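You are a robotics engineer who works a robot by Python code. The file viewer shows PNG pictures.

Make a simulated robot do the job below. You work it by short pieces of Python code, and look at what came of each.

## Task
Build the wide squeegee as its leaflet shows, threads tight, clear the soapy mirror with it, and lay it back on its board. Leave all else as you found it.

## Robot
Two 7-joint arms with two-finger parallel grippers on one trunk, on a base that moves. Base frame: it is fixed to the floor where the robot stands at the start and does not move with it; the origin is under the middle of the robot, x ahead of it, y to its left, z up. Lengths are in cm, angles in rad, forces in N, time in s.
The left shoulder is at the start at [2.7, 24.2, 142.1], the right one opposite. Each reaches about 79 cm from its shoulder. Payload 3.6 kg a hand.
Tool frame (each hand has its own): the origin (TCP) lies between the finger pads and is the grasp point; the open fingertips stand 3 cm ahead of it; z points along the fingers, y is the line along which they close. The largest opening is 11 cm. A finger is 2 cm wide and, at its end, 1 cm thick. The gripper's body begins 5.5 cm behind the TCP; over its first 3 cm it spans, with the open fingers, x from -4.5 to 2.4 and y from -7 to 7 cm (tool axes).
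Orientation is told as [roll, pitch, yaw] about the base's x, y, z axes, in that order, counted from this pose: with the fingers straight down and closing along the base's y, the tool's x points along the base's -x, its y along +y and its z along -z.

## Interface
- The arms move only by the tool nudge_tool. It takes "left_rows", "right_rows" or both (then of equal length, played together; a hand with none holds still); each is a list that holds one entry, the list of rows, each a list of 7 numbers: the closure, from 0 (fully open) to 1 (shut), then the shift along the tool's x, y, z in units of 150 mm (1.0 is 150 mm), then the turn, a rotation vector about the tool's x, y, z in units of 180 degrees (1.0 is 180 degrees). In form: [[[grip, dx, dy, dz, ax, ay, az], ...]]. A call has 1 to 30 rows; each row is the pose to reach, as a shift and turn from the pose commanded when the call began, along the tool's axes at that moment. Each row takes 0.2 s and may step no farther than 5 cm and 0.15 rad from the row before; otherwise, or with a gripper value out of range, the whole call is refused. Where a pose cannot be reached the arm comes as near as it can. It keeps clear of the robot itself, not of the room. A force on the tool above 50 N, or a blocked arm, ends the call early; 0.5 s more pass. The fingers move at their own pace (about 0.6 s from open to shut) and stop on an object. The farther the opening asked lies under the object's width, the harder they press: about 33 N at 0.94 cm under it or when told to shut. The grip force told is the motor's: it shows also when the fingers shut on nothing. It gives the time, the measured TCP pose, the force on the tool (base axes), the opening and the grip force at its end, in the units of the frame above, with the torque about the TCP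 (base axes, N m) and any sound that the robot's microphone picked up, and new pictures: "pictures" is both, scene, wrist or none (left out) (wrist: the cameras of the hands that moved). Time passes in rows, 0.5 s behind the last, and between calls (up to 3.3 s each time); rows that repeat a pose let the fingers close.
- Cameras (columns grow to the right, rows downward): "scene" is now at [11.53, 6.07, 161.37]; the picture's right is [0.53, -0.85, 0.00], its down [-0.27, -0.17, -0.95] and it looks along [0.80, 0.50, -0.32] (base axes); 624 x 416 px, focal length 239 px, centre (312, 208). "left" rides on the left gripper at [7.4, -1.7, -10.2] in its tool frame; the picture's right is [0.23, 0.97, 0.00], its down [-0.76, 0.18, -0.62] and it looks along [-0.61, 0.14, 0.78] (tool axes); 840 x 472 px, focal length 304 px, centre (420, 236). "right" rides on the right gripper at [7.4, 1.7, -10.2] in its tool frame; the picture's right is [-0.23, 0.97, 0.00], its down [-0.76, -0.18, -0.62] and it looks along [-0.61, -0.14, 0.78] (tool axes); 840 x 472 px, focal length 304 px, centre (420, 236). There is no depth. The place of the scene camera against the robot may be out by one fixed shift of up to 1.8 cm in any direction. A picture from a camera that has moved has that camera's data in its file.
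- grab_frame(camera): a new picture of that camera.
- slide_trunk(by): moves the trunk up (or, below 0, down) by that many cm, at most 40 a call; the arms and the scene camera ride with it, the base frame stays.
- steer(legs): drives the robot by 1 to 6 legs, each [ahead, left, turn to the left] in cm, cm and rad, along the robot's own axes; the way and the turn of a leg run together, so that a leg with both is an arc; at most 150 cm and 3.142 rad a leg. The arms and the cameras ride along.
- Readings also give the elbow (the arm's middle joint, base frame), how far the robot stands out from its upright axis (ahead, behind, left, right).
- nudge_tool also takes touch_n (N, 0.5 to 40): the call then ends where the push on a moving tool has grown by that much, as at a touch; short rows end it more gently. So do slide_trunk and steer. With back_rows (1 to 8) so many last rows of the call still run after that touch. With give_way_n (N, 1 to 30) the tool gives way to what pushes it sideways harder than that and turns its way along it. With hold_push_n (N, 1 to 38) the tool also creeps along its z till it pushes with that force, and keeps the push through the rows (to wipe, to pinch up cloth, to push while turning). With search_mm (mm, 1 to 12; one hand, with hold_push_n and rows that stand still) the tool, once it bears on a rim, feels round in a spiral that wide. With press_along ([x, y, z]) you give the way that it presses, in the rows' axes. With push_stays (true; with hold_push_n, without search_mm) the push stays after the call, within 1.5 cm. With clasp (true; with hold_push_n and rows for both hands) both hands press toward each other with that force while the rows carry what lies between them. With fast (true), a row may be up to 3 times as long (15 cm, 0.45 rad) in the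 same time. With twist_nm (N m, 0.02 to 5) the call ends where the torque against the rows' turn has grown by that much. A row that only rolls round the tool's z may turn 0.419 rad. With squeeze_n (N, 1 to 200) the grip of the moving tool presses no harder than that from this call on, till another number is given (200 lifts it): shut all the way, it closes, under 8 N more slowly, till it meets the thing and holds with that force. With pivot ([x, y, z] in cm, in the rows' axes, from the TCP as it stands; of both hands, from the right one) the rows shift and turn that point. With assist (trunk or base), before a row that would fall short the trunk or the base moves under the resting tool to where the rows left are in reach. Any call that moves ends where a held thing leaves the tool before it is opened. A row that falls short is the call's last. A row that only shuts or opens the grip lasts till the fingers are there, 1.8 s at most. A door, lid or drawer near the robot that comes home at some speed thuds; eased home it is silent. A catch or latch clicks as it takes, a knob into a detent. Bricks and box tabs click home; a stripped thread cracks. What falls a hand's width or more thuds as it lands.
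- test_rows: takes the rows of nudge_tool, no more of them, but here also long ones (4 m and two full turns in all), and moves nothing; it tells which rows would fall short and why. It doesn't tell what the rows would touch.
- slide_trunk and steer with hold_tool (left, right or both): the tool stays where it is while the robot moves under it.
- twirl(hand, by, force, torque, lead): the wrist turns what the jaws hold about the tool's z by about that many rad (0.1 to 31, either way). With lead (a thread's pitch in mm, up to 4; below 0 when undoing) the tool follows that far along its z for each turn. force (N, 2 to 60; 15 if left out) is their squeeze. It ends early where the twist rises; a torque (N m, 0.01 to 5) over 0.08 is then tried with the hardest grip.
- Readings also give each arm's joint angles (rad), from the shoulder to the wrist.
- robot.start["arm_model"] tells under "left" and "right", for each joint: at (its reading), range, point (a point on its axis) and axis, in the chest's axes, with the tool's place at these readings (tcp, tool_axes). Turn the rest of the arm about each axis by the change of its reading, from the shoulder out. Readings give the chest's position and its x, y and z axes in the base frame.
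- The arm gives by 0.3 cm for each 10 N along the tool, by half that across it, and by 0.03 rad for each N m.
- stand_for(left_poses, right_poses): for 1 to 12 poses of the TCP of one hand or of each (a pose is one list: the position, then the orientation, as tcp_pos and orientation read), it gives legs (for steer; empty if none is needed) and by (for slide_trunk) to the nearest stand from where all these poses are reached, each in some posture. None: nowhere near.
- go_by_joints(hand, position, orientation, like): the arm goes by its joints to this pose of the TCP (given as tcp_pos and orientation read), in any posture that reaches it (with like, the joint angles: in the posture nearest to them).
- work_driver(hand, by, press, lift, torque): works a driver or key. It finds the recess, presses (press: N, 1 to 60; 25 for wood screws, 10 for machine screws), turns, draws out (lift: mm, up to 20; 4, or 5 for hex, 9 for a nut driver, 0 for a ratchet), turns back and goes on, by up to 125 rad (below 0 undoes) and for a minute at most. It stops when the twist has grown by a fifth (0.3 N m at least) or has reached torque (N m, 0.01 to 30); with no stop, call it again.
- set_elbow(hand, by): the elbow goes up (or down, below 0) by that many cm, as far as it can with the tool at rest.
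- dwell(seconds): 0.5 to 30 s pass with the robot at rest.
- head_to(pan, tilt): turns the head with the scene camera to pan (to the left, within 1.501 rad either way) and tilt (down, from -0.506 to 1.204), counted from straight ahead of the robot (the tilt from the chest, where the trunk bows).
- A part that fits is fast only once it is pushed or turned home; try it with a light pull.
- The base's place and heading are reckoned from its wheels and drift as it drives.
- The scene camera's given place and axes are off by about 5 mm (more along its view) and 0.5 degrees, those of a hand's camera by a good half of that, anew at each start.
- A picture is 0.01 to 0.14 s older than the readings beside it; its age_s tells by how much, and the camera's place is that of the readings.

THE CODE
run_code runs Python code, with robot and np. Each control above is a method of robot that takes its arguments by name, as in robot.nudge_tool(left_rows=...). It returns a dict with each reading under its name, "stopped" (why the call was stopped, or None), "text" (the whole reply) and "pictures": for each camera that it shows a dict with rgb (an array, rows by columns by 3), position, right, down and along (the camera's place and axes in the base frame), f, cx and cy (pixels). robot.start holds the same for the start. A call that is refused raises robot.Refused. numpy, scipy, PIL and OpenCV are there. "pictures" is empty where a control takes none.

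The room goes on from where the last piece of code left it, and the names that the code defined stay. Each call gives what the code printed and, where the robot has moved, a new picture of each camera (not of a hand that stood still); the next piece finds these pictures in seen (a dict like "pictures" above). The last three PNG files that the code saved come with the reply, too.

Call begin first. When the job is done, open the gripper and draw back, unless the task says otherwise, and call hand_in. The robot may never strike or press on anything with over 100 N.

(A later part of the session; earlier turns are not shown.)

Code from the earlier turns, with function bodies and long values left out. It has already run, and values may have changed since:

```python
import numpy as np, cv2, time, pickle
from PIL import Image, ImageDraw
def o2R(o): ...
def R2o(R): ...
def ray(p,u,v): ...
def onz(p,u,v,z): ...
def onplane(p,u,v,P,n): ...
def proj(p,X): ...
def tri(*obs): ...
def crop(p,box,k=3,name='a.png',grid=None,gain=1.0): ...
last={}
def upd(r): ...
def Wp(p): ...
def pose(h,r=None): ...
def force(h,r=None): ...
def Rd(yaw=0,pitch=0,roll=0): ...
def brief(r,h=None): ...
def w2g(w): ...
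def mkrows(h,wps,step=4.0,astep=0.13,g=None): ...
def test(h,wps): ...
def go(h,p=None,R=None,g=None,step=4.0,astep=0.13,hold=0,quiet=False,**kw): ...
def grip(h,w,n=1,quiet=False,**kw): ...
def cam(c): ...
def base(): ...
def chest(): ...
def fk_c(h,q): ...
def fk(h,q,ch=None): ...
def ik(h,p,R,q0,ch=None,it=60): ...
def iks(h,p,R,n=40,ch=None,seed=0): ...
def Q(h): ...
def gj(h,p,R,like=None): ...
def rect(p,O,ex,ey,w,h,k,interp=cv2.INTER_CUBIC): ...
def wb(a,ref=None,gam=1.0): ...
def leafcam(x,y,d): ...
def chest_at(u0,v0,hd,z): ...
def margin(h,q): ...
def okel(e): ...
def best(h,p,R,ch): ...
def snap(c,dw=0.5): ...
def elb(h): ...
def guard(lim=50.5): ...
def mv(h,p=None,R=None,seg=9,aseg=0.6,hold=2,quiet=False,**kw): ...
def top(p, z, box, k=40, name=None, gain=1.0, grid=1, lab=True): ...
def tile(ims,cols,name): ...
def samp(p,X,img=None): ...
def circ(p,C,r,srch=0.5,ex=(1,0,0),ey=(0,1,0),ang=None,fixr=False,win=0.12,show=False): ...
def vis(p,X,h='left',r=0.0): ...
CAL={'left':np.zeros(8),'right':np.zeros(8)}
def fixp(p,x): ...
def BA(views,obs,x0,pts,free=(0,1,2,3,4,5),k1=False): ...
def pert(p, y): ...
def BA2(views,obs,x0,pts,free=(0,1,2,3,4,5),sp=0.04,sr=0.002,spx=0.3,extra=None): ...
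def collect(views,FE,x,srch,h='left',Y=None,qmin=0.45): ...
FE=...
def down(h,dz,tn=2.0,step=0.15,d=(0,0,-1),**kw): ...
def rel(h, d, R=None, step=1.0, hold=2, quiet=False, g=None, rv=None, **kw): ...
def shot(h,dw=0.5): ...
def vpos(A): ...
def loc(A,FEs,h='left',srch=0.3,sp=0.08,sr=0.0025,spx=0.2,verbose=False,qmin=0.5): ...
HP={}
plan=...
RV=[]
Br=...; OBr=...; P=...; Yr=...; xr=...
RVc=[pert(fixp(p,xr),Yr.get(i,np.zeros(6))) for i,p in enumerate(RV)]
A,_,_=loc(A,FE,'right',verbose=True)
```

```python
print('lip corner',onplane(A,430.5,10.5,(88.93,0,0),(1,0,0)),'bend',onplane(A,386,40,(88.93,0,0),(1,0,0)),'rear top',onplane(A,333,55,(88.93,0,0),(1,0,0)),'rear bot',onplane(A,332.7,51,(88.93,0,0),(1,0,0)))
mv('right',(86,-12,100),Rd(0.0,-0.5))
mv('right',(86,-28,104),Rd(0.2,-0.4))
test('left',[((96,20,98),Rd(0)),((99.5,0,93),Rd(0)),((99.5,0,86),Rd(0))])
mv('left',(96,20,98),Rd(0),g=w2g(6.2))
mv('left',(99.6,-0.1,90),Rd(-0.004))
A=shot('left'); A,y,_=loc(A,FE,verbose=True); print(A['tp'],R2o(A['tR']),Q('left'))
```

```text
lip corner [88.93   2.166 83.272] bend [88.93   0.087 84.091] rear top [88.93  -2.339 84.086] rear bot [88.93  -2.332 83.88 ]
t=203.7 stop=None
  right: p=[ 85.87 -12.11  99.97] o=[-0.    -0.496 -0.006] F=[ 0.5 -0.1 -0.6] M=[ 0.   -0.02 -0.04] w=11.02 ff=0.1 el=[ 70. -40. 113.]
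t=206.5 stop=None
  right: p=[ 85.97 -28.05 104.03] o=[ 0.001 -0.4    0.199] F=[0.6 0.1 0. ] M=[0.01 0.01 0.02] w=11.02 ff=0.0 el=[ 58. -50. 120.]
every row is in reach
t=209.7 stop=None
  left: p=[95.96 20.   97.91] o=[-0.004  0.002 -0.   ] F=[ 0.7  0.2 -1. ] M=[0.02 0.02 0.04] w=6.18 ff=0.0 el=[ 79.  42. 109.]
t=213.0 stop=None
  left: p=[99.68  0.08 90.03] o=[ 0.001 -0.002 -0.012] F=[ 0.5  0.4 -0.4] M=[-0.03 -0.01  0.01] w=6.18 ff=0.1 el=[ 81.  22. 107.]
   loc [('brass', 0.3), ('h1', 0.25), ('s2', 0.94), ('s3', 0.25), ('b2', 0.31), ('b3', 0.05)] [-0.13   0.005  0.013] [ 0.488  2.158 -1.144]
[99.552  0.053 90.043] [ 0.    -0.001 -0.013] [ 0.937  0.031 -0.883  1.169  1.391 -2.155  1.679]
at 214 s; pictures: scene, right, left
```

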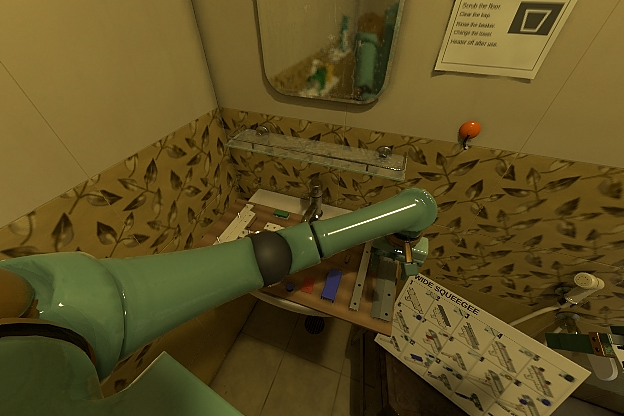

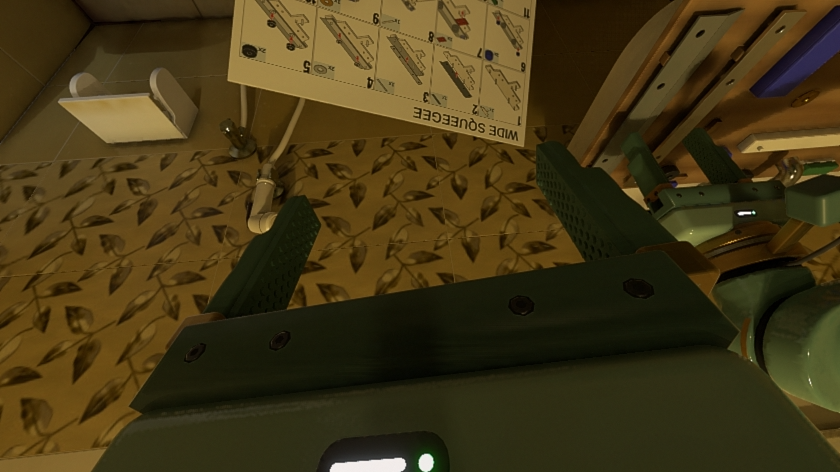

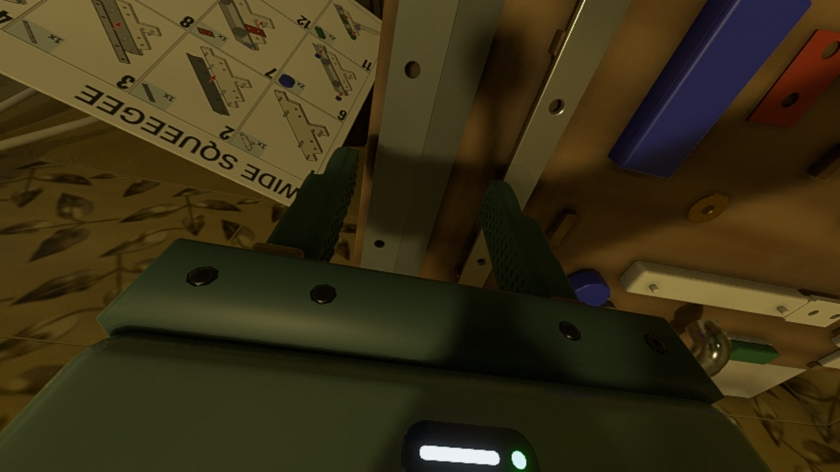

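```python
def camT(h,A):
    q={k:A[k] for k in('f','cx','cy')}
    q['position']=A['tR'].T@(A['position']-A['tp'])
    for k in('right','down','along'): q[k]=A['tR'].T@A[k]
    return q
CT={'left':camT('left',A),'right':camT('right',RVc[2])}
print(CT)
def camat(h,p,R):
    c=CT[h]; q=dict(c); q['position']=np.array(p)+R@c['position']
    for k in('right','down','along'): q[k]=R@c[k]
    return q
for pitch in (0,-0.1,-0.2,-0.3):
    for ut in (100,101,102):
        R=Rd(0,pitch); p=np.array([ut,-0.1,83.0+0.8*abs(pitch)])-3*R[:,2]; c=camat('left',p,R)
        a,b=proj(c,FE['b2'][0]),proj(c,FE['b3'][0]); print(pitch,ut,a.round(),b.round(),'body edge at',round(240+(b[0]-180)*78/480))
# fingertip outline in the tool frame
B0=dict(CT['left']); B0['rgb']=A['rgb']
im=crop(A,(300,120,560,290),6,None,10,2.0); d=ImageDraw.Draw(im)
for y in (-3.09,3.09):
    pts=[proj(B0,(x,y,z)) for x,z in[(1,0),(1,3),(-1,3),(-1,0)]]
    d.line([((u-300)*6,(v-120)*6) for u,v in pts],fill=(255,0,0))
im.save('a.png')
```

```text
{'left': {'f': np.float64(304.1), 'cx': 420.0, 'cy': 236.0, 'position': array([  6.934,  -1.747, -10.23 ]), 'right': array([ 0.232,  0.973, -0.002]), 'down': array([-0.762,  0.181, -0.621]), 'along': array([-0.604,  0.146,  0.784])}, 'right': {'f': np.float64(304.1), 'cx': 420.0, 'cy': 236.0, 'position': array([  7.295,   1.644, -10.046]), 'right': array([-0.227,  0.974, -0.006]), 'down': array([-0.761, -0.181, -0.623]), 'along': array([-0.607, -0.137,  0.782])}}
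0 100 [419.  79.] [375. 283.] body edge at 272
0 101 [426.  48.] [377. 271.] body edge at 272
0 102 [433.  13.] [380. 258.] body edge at 272
-0.1 100 [418.  86.] [376. 275.] body edge at 272
-0.1 101 [425.  54.] [378. 264.] body edge at 272
-0.1 102 [433.  19.] [381. 253.] body edge at 273
-0.2 100 [417.  93.] [377. 266.] body edge at 272
-0.2 101 [424.  63.] [379. 257.] body edge at 272
-0.2 102 [432.  27.] [382. 247.] body edge at 273
-0.3 100 [416. 101.] [379. 258.] body edge at 272
-0.3 101 [423.  72.] [380. 250.] body edge at 273
-0.3 102 [431.  39.] [383. 241.] body edge at 273
at 214 s; pictures: a.png
```

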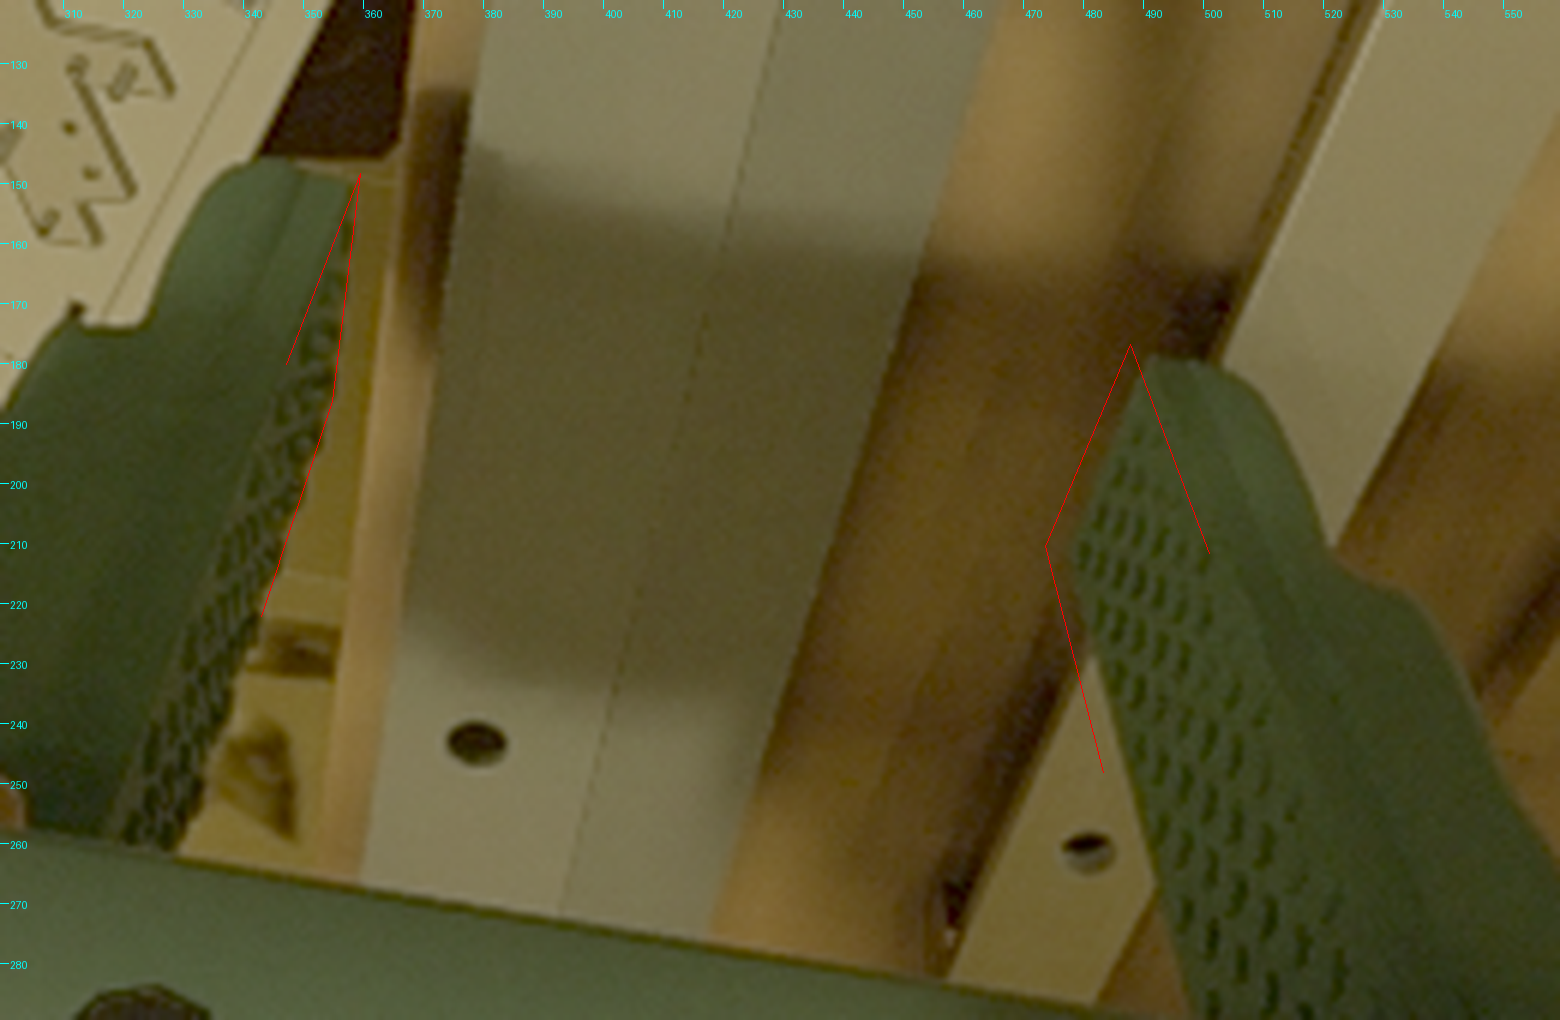

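```python
mv('left',(101.85,-0.12,87.0),Rd(-0.004),step=1.5)
A=shot('left'); A,y,_=loc(A,FE,verbose=True); print(A['tp'],R2o(A['tR']))
e=np.array([101.8,-0.15,0])-A['tp']; e[2]=0
if np.linalg.norm(e)>0.12: rel('left',e)
down('left',1.4,1.8,0.1)
```

```text
t=214.6 stop=None
  left: p=[101.89  -0.13  87.04] o=[ 0.002 -0.003 -0.002] F=[ 0.4 -0.5 -0.5] M=[-0.03  0.   -0.02] w=6.18 ff=0.1 el=[ 81.  20. 108.]
   loc [('brass', 0.17), ('s2', 0.74), ('b2', 0.4), ('b3', 0.15)] [-0.062  0.041  0.071] [-2.323  5.15  -0.042]
[101.833  -0.088  87.101] [-0.     0.002 -0.002]
t=218.6 stop=stopped in row 14 (left hand): the force on the tool changed by as much as was asked; the commanded pose now lies on the row's line, as far along as the tool got
  left: p=[101.98  -0.08  85.9 ] o=[ 0.003 -0.003 -0.002] F=[0.3 0.3 1.7] M=[0.03 0.01 0.03] w=6.18 ff=0.3 el=[ 81.  20. 108.]
at 219 s; pictures: scene, left
```

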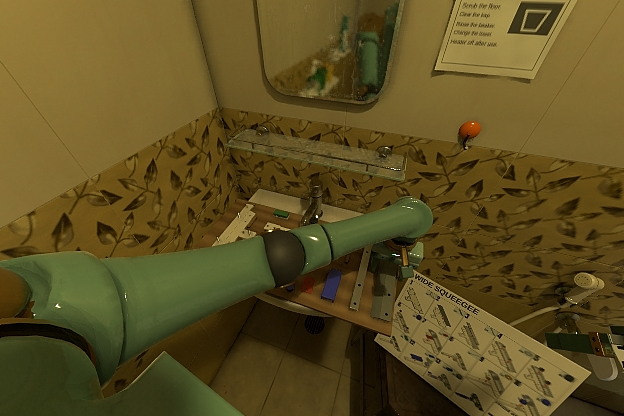

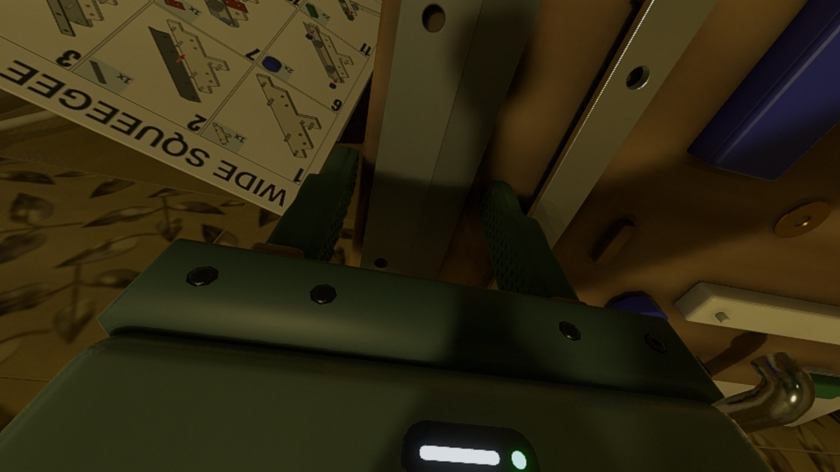

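```python
rel('left',(0,0,0.13))
r=grip('left',0,squeeze_n=12); 
r=upd(robot.dwell(seconds=0.6)); brief(r,'left')
A=cam('left'); crop(A,(300,0,560,290),3.5,'a.png',10,2.0)
```

```text
t=219.2 stop=None
  left: p=[101.73  -0.13  85.87] o=[ 0.002 -0.003 -0.001] F=[0.2 0.  0.5] M=[-0.02  0.01  0.03] w=6.18 ff=0.1 el=[ 81.  20. 108.]
t=221.3 stop=None
  left: p=[101.9   -0.14  85.94] o=[ 0.005  0.002 -0.002] F=[ 1.1  0.2 -0.1] M=[-0.02  0.01 -0.02] w=4.46 ff=9.5 el=[ 82.  20. 108.]
t=221.9 stop=None
  left: p=[101.93  -0.17  85.91] o=[ 0.005  0.002 -0.004] F=[-0.2  1.4  0.1] M=[ 0.03 -0.   -0.02] w=4.46 ff=9.7 el=[ 82.  20. 108.]
at 222 s; pictures: scene, left, a.png
```

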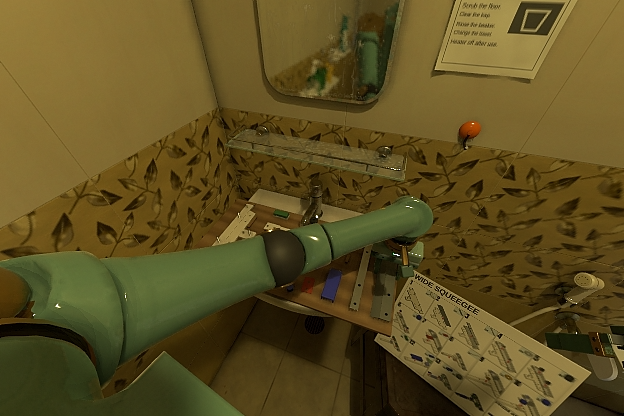

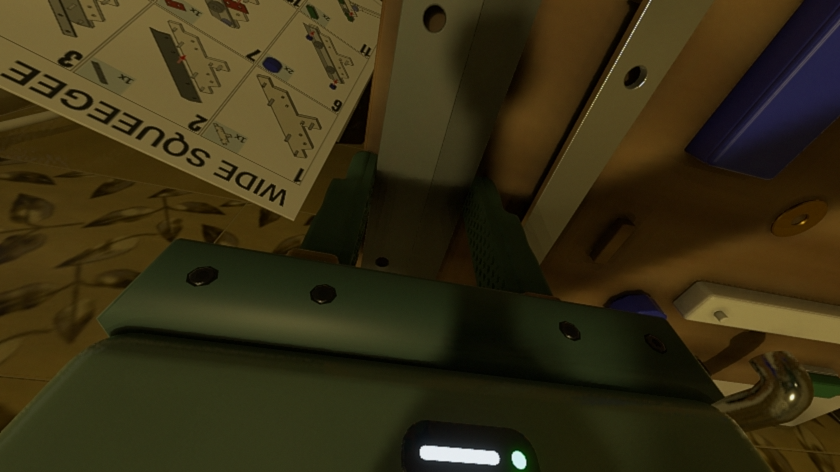

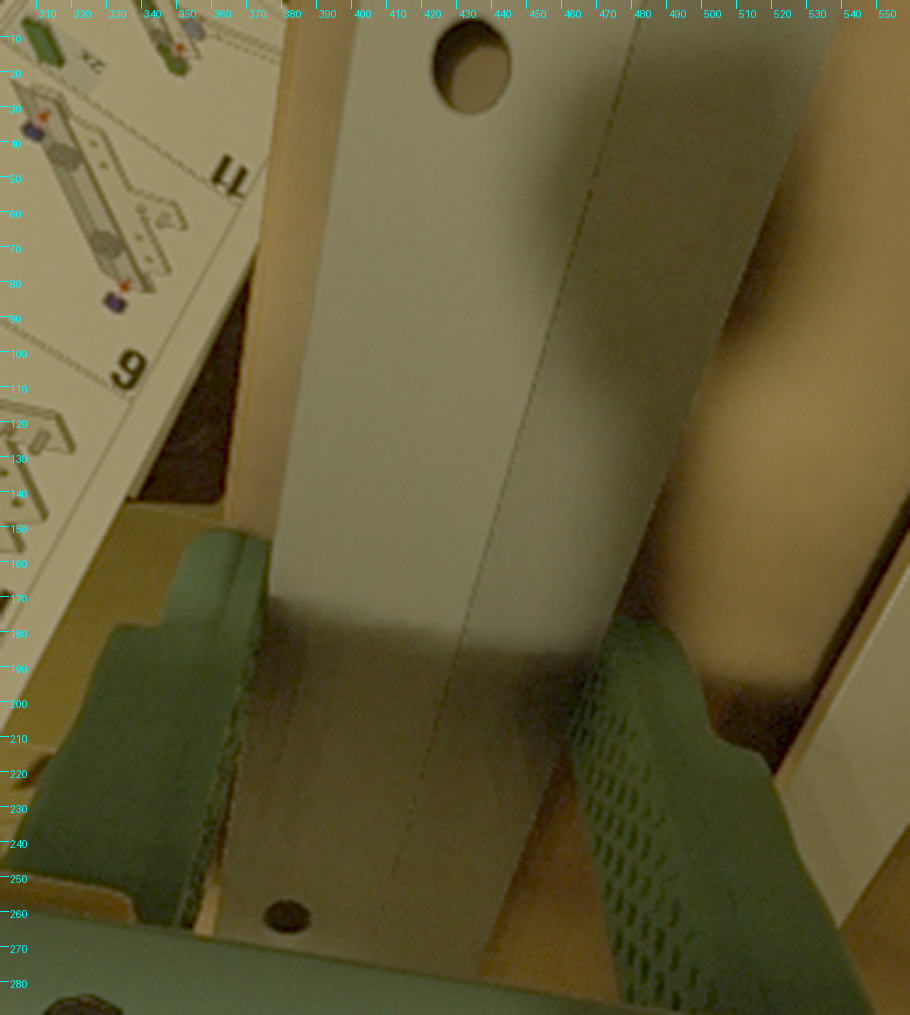

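```python
h14=r'''
def inT(h,A):
    q=dict(CT[h]); q['rgb']=A['rgb']; return q
def camat(h,p,R):
    c=CT[h]; q=dict(c); q['position']=np.array(p)+R@c['position']
    for k in('right','down','along'): q[k]=R@c[k]
    return q
def mark(A,box,k,pts=(),circles=(),name='a.png',gain=1.6,grid=10,lines=()):
    im=crop(A,box,k,None,grid,gain); d=ImageDraw.Draw(im)
    T=lambda uv:((uv[0]-box[0])*k,(uv[1]-box[1])*k)
    for X,col in pts:
        x,y=T(proj(A,X)); d.line([(x-4,y),(x+4,y)],fill=col); d.line([(x,y-4),(x,y+4)],fill=col)
    for c in circles:
        X,r,col=c[:3]; ex,ey=(np.array([1.,0,0]),np.array([0,1.,0])) if len(c)==3 else c[3:]
        a=np.linspace(0,2*np.pi,25); P=np.array(X)+r*(np.cos(a)[:,None]*ex+np.sin(a)[:,None]*ey)
        for uv in proj(A,P): x,y=T(uv); d.ellipse([x-0.8,y-0.8,x+0.8,y+0.8],fill=col)
    for P,col in lines: d.line([T(uv) for uv in proj(A,np.array(P,float))],fill=col)
    if name: im.save(name)
    return im
'''
open('h14.py','w').write(h14); exec(h14)
def bladeT(A,z=1.78):
    T=inT('left',A); out=[]
    for x in (6.5,-4.5):
        f=circ(T,(x,-1.15,z),0.335,srch=0.35); out.append(f); print('  hole',f['C'],round(f['r'],3),f['q'],f['uv'])
    print('  spacing',np.linalg.norm(out[0]['C']-out[1]['C']))
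    return out
bladeT(A)
rel('left',(0,0,2.5),step=0.5)
A=shot('left'); bladeT(A)
```

```text
hole [ 6.45  -1.116  1.78 ] 0.367 0.8958333333333334 [434.74   19.331]
  hole [-4.555 -1.081  1.78 ] 0.357 0.8958333333333334 [382.171 262.22 ]
  spacing 11.00509832636851
t=223.3 stop=None
  left: p=[101.79  -0.14  88.56] o=[ 0.005  0.002 -0.002] F=[ 0.2  0.2 -0.8] M=[-0.02 -0.02 -0.02] w=4.46 ff=9.6 el=[ 81.  21. 108.]
  hole [ 6.463 -1.132  1.78 ] 0.353 0.8958333333333334 [434.361  18.703]
  hole [-4.559 -1.08   1.78 ] 0.356 0.9375 [382.177 262.27 ]
  spacing 11.021845839383586
at 224 s; pictures: scene, left
```

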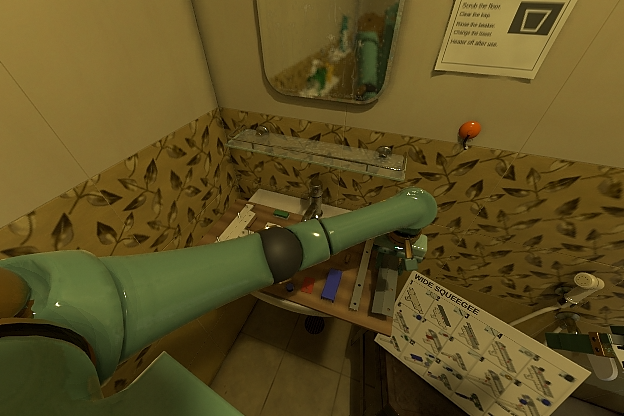

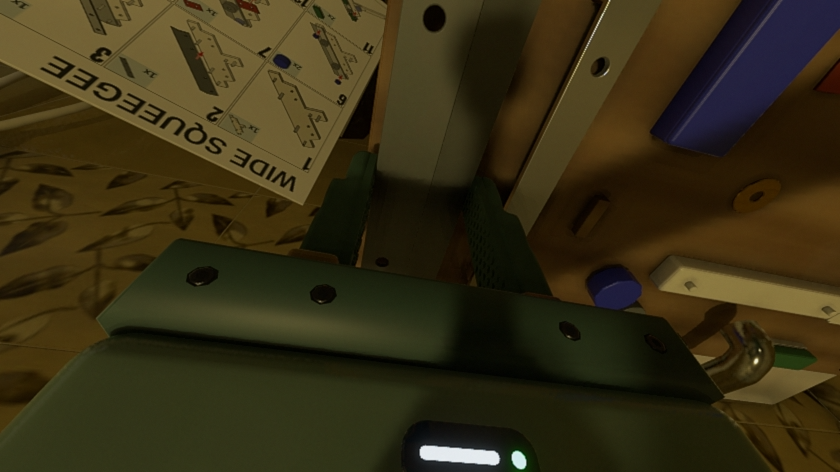

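```python
HB=[np.array([6.463,-1.132,1.78]),np.array([-4.559,-1.08,1.78])]
for p in [(95,0,93),(94,18,93),(95,34,93),(101.9,41,92),(101.9,49.5,90.5)]:
    r=mv('left',p,Rd(0.003),hold=0,step=2.5)
    if r['stopped']: break
A=shot('left'); bladeT(A); print(Q('left'))
HP.update(S1=np.array([95.5,48.39,85.9]),S2=np.array([106.5,48.37,85.9]))
mark(A,(220,0,620,300),3.5,circles=[(HP['S1'],0.3,'red'),(HP['S2'],0.3,'red'),(HP['TS'],0.3,'red'),(HP['TP'],0.3,'red'),((96.5,45.48,84.0),0.2,'red')],lines=[([(92,44.1,83.68),(110,44.1,83.68)],'cyan')],gain=2)
```

```text
t=225.4 stop=None
  left: p=[95.14  0.07 92.86] o=[-0.01  -0.006  0.006] F=[ 0.4  0.  -0.6] M=[-0.04 -0.    0.01] w=4.47 ff=9.4 el=[ 80.  24. 105.]
t=227.9 stop=None
  left: p=[94.14 18.04 93.08] o=[0.004 0.004 0.003] F=[ 0.5 -0.8  0.2] M=[-0.01 -0.01 -0.01] w=4.47 ff=9.9 el=[ 77.  40. 105.]
t=230.4 stop=None
  left: p=[94.82 34.18 92.91] o=[0.002 0.004 0.003] F=[-0.3 -0.3 -0.7] M=[ 0.04 -0.04  0.02] w=4.47 ff=9.9 el=[ 70.  49. 107.]
t=232.2 stop=None
  left: p=[102.03  40.73  92.14] o=[ 0.003 -0.006  0.001] F=[0.7 0.4 0.1] M=[-0.02 -0.02 -0.01] w=4.47 ff=9.3 el=[ 74.  46. 107.]
t=233.4 stop=None
  left: p=[101.91  49.71  90.5 ] o=[ 0.002 -0.005  0.001] F=[-0.4  0.5 -0.4] M=[ 0.01 -0.   -0.06] w=4.47 ff=9.6 el=[ 73.  48. 108.]
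  hole [ 6.598 -1.154  1.78 ] 0.359 0.4166666666666667 [434.806  13.441]
  hole [-4.431 -1.071  1.78 ] 0.302 0.7916666666666666 [382.706 260.615]
  spacing 11.029933285286928
[ 0.581  0.82  -0.182  1.206  1.504 -2.066  0.705]
at 234 s; pictures: scene, left, a.png
```

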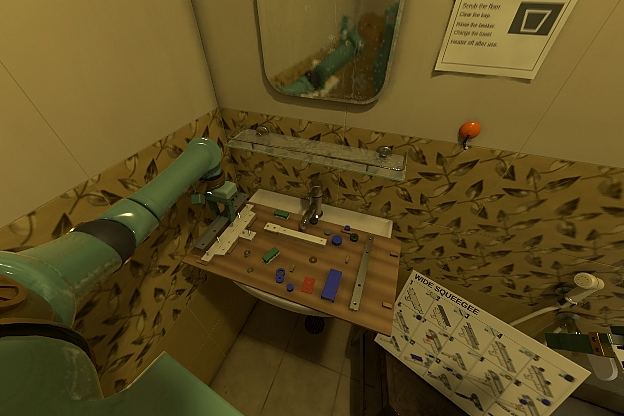

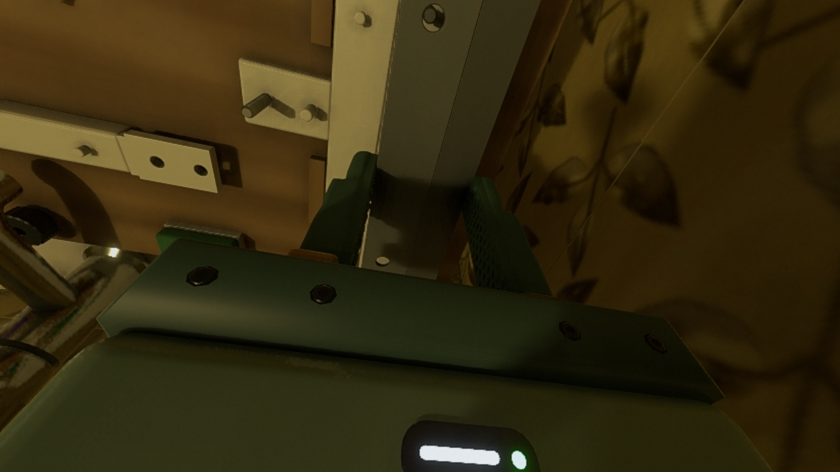

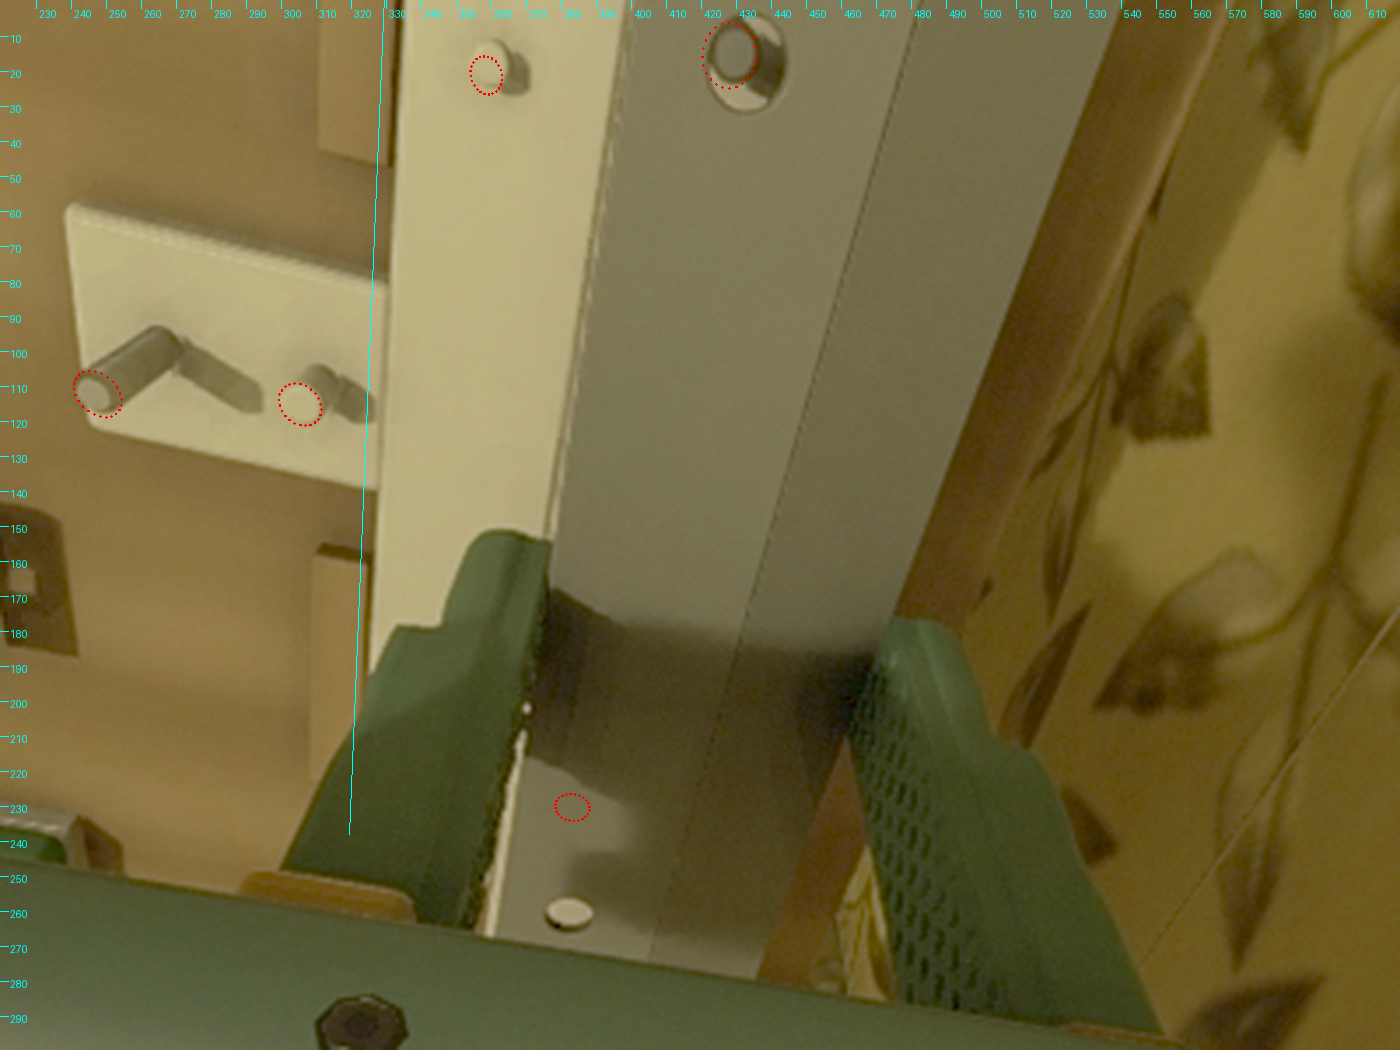

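```python
rel('left',(0.03,-0.12,-2.3),step=0.5)
A=shot('left'); print(A['tp'],R2o(A['tR']))
def bview(A,name='a.png',HB=None,zs=None,k=260):
    T=inT('left',A); ims=[]
    for Hh in HB:
        a=rect(T,Hh+np.array([-0.9,0.9,0]),(0,-1,0),(1,0,0),1.8,1.8,k)
        a=np.clip(255*(a/max(60,np.percentile(a,99)))**0.7,0,255).astype(np.uint8); im=Image.fromarray(a); d=ImageDraw.Draw(im)
        for t in np.linspace(0,6.283,24): 
            x,y=(0.9+0.352*np.cos(t))*k,(0.9+0.352*np.sin(t))*k; d.ellipse([x-1,y-1,x+1,y+1],fill='red')
        d.line([(0.85*k,0.9*k),(0.95*k,0.9*k)],fill='red'); d.line([(0.9*k,0.85*k),(0.9*k,0.95*k)],fill='red')
        ims.append(im)
    return tile(ims,len(ims),name)
bview(A,HB=HB)
top(A,83.68,(94,108,38,53),70,'b.png',2.0,1)
```

```text
t=235.4 stop=None
  left: p=[101.94  49.42  88.07] o=[ 0.002 -0.005  0.001] F=[-0.3  0.2  0.6] M=[ 0.01 -0.01 -0.04] w=4.47 ff=10.1 el=[ 73.  47. 107.]
[101.942  49.423  88.07 ] [ 0.002 -0.005  0.001]
at 236 s; pictures: scene, left, a.png, b.png
```

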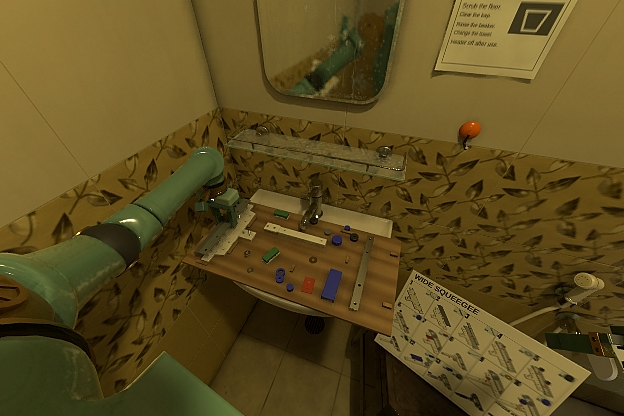

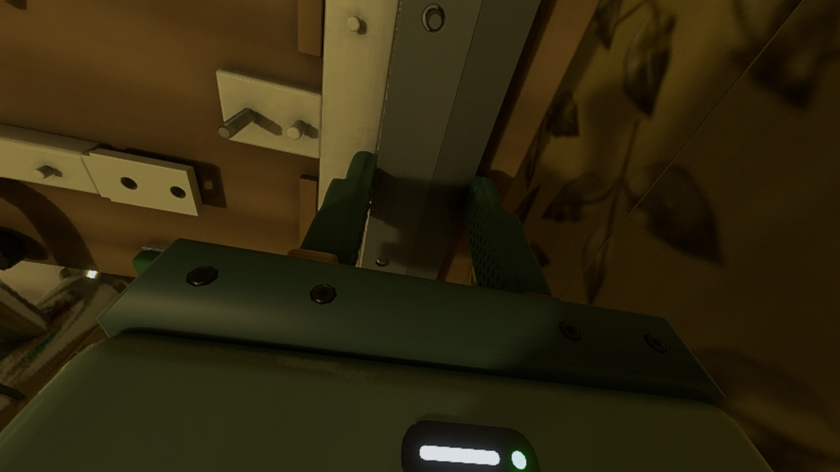

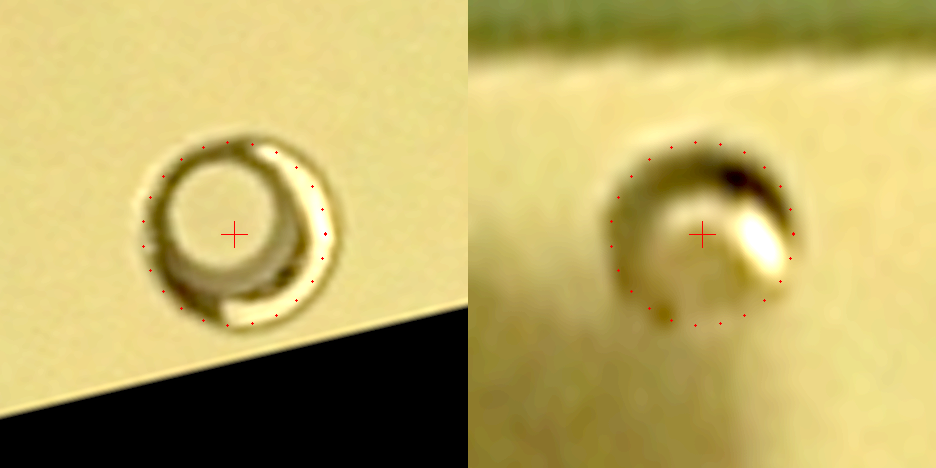

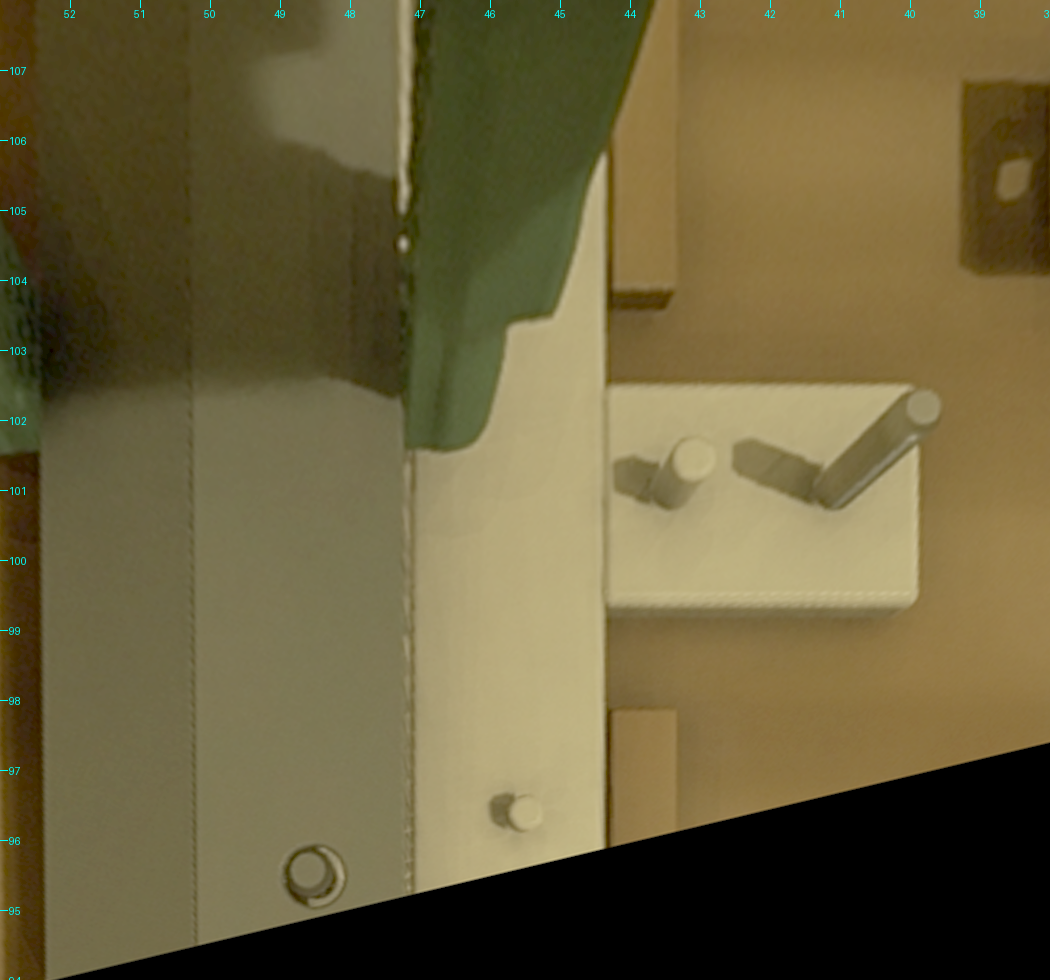

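```python
h15=r'''
def linefit(p,P0,P1,nrm,win=0.25,n=40,mode='edge',sign=0):
    # offset along nrm of the strongest edge (or dark ridge) near the segment; returns offsets at both ends, share of inliers
    P0=np.array(P0,float);P1=np.array(P1,float);nrm=np.array(nrm,float); s=np.linspace(0,1,n); t=np.arange(-win,win+1e-6,0.01)
    X=P0+(P1-P0)*s[:,None,None]+t[None,:,None]*nrm
    dl=(P1-P0)/n/3
    f=lambda d:(samp(p,X+d)+samp(p,X+d+dl)+samp(p,X+d-dl))/3
    if mode=='edge':
        g=f(nrm*0.035)-f(-nrm*0.035); e=np.linalg.norm(g,axis=-1) if sign==0 else sign*g.sum(-1)
    else: e=(f(nrm*0.06)+f(-nrm*0.06)-2*f(0*nrm)).sum(-1)*(sign or 1)
    best=None
    for a in range(0,len(t)):
        for b in range(max(0,a-20),min(len(t),a+21)):
            sc=e[np.arange(n),np.round(a+(b-a)*s).astype(int)].sum()
            if best is None or sc>best[0]: best=(sc,a,b)
    c=t[best[1]]+(t[best[2]]-t[best[1]])*s
    m=np.abs(t[None,:]-c[:,None])<0.055; em=np.where(m,e,-9).max(1); w=np.clip(e-0.6*em[:,None],0,None)*m; tt=(w*t).sum(1)/(w.sum(1)+1e-9)
    M=np.c_[1-s,s]; W=np.clip(em/np.median(em),0,1); ww=W
    for _ in range(6):
        x=np.linalg.lstsq(M*ww[:,None],tt*ww,rcond=None)[0]; res=tt-M@x; ww=W/np.sqrt(1+(res/0.012)**2)
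    return x,float(np.mean(np.abs(res)<0.02))
'''
open('h15.py','w').write(h15); exec(h15)
def bmeas(A,zs):
    T=inT('left',A)
    h=circ(T,HB[0]+[0,-0.02,0],0.365,srch=0.0,win=0.05); s=circ(T,(HB[0][0],HB[0][1],zs),0.215,srch=0.2,win=0.05)
    x1,q1=linefit(T,(6.0,0.25,1.78),(-3.5,0.3,1.78),(0,1,0),mode='ridge')
    zp=zs+2.22; x2,q2=linefit(T,(5.5,-5.2,zp),(-2.5,-5.2,zp),(0,1,0),win=0.3,mode='edge',sign=1)
    yb=(0.05+x1[1]-x1[0])/9.5; yh=(x2[1]-x2[0])/8
    d=s['C']-h['C']; print(f"hole {h['C']} r{h['r']:.2f} q{h['q']:.2f}  stud-hole u {-d[0]:.3f} v {d[1]:.3f} r{s['r']:.2f} q{s['q']:.2f} | yaw blade {yb:.4f} ({q1}) head {yh:.4f} ({q2}) {x2}")
    return -d[0],d[1],yh-yb
print(bmeas(A,2.15))
rel('left',(0.09,0.04,0),rv=(0,0,-0.008))
A=shot('left'); print(A['tp'],R2o(A['tR'])); print(bmeas(A,A['tp'][2]-85.9)); bview(A,HB=HB)
```

```text
hole [ 6.457 -1.146  1.78 ] r0.35 q0.62  stud-hole u 0.083 v 0.080 r0.21 q1.00 | yaw blade 0.0099 (0.925) head 0.0009 (0.625) [0.029 0.036]
(np.float64(0.08275200726970322), np.float64(0.08006676344797925), np.float64(-0.009051125098674003))
t=236.6 stop=None
  left: p=[102.12  49.59  88.25] o=[ 0.002 -0.005  0.001] F=[ 0.5 -0.3 -0.3] M=[-0.01  0.01  0.01] w=4.47 ff=9.6 el=[ 73.  47. 107.]
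[102.12  49.58  88.25] [ 0.002 -0.005  0.001]
hole [ 6.481 -1.154  1.78 ] r0.36 q0.88  stud-hole u -0.022 v 0.066 r0.22 q1.00 | yaw blade 0.0104 (0.95) head 0.0006 (0.625) [-0.04  -0.034]
(np.float64(-0.021501823127178632), np.float64(0.06604489014195236), np.float64(-0.009720723688261247))
at 237 s; pictures: scene, a.png
```

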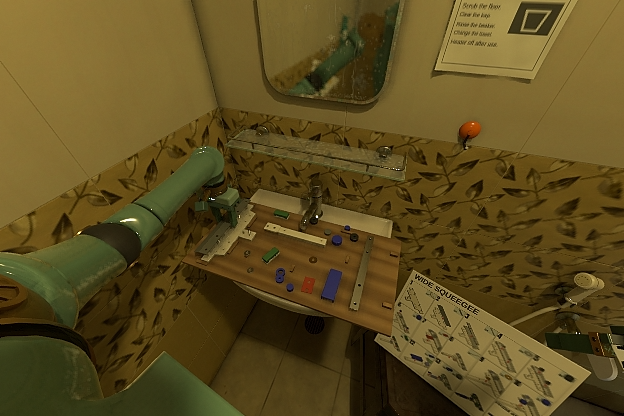

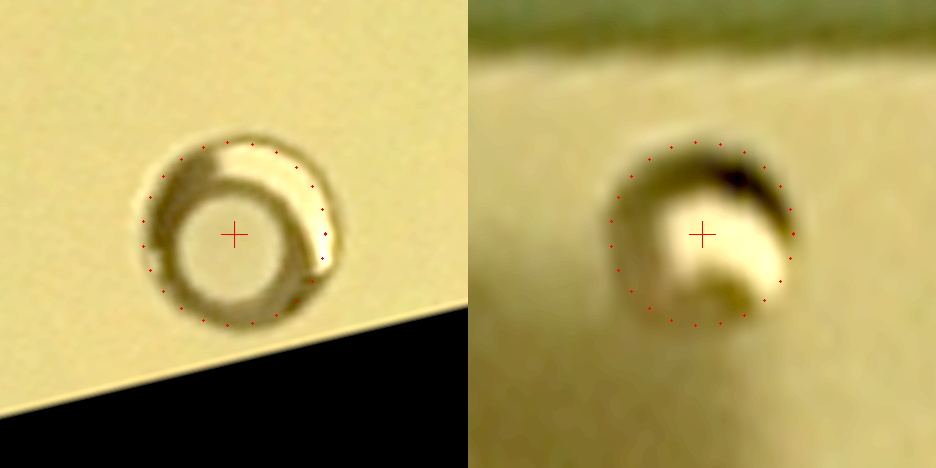

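```python
for it in range(4):
    rel('left',(0.0,0.0,0),rv=(0,0,-0.003))
    A=shot('left'); print(A['tp'],R2o(A['tR']),Q('left')); du,dv,dy=bmeas(A,A['tp'][2]-85.9); print(dy)
    if dy>-0.005: break
bview(A,HB=HB)
```

```text
t=237.8 stop=None
  left: p=[102.11  49.63  88.25] o=[ 0.     0.    -0.003] F=[ 0.6  0.5 -0.4] M=[ 0.01 -0.    0.  ] w=4.47 ff=10.3 el=[ 73.  47. 108.]
[102.109  49.638  88.26 ] [ 0.     0.    -0.003] [ 0.583  0.791 -0.194  1.14   1.44  -1.988  0.63 ]
hole [ 6.477 -1.167  1.78 ] r0.36 q0.81  stud-hole u -0.005 v -0.004 r0.21 q1.00 | yaw blade 0.0098 (0.925) head 0.0052 (0.625) [-0.099 -0.057]
-0.004601891935083365
at 238 s; pictures: scene, a.png
```

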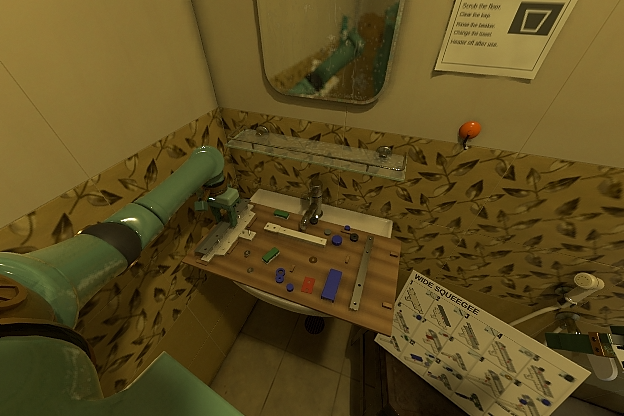

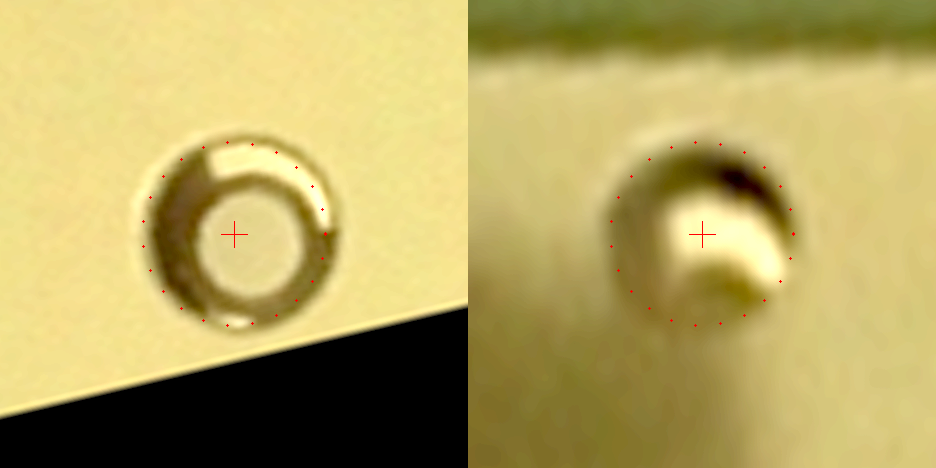

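```python
down('left',0.9,3.0,0.1)
A=shot('left'); brief(last,'left'); print(bmeas(A,A['tp'][2]-85.9)); bview(A,HB=HB)
```

```text
t=240.4 stop=None
  left: p=[102.01  49.62  87.18] o=[ 0.     0.002 -0.003] F=[-0.8  0.3 -0.4] M=[-0.02 -0.    0.  ] w=4.47 ff=9.4 el=[ 73.  47. 107.]
t=240.9 stop=None
  left: p=[102.    49.61  87.19] o=[ 0.     0.    -0.003] F=[-0.7  0.9 -0.5] M=[-0.03  0.    0.02] w=4.47 ff=10.0 el=[ 73.  47. 107.]
hole [ 6.444 -1.152  1.78 ] r0.32 q0.83  stud-hole u -0.040 v -0.047 r0.29 q0.65 | yaw blade 0.0098 (0.925) head 0.0062 (0.625) [-0.068 -0.018]
(np.float64(-0.04010851420704409), np.float64(-0.04707372531435938), np.float64(-0.003617184271761534))
at 241 s; pictures: scene, left, a.png
```

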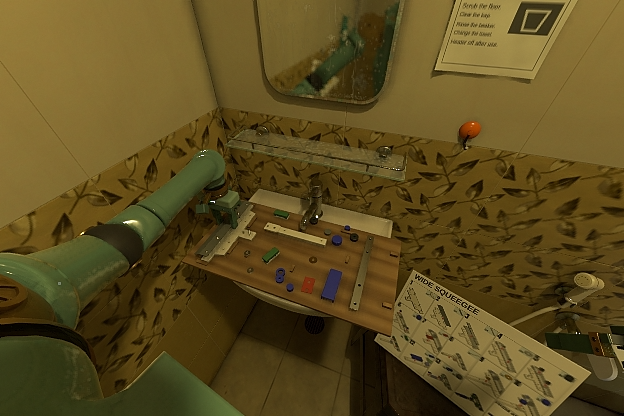

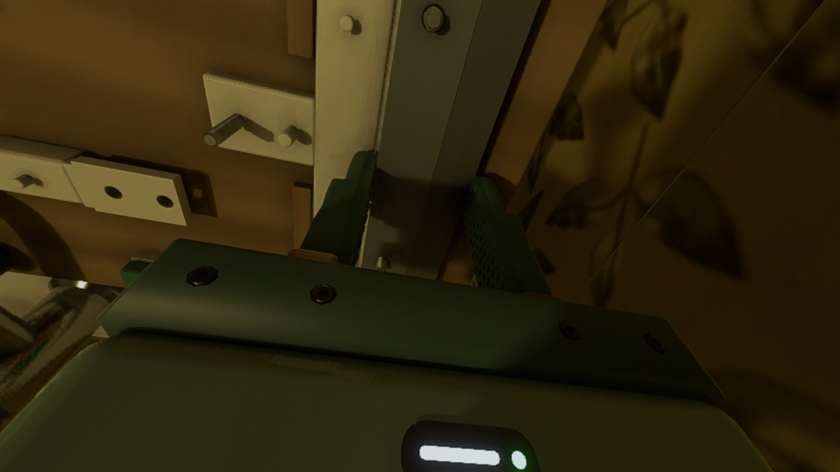

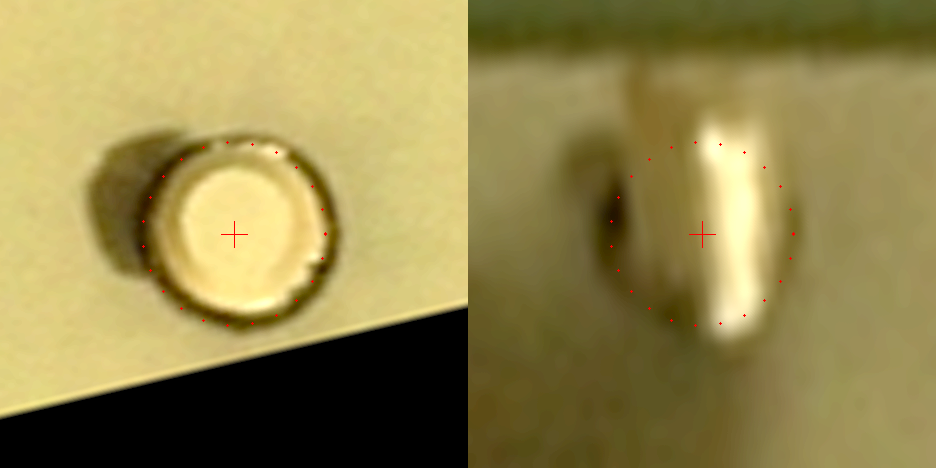

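```python
down('left',0.8,2.5,0.1)
A=shot('left'); brief(last,'left'); bview(A,HB=HB)
r=upd(robot.head_to(pan=0.85,tilt=0.75)); Sx=Wp(r['pictures']['scene']); u,v=proj(Sx,(101,48,85)); crop(Sx,(int(u)-60,int(v)-60,int(u)+60,int(v)+60),8,'b.png',None,1.5)
```

```text
t=243.1 stop=stopped in row 8 (left hand): the force on the tool changed by as much as was asked; the commanded pose now lies on the row's line, as far along as the tool got
  left: p=[102.05  49.53  86.8 ] o=[ 0.     0.    -0.003] F=[0.  0.  2.4] M=[-0.09  0.    0.01] w=4.47 ff=9.4 el=[ 73.  47. 107.]
t=243.6 stop=None
  left: p=[102.05  49.53  86.8 ] o=[ 0.     0.    -0.003] F=[-0.2  0.2  1.1] M=[-0.03 -0.01 -0.02] w=4.47 ff=10.0 el=[ 73.  47. 107.]
at 245 s; pictures: scene, left, a.png, b.png
```

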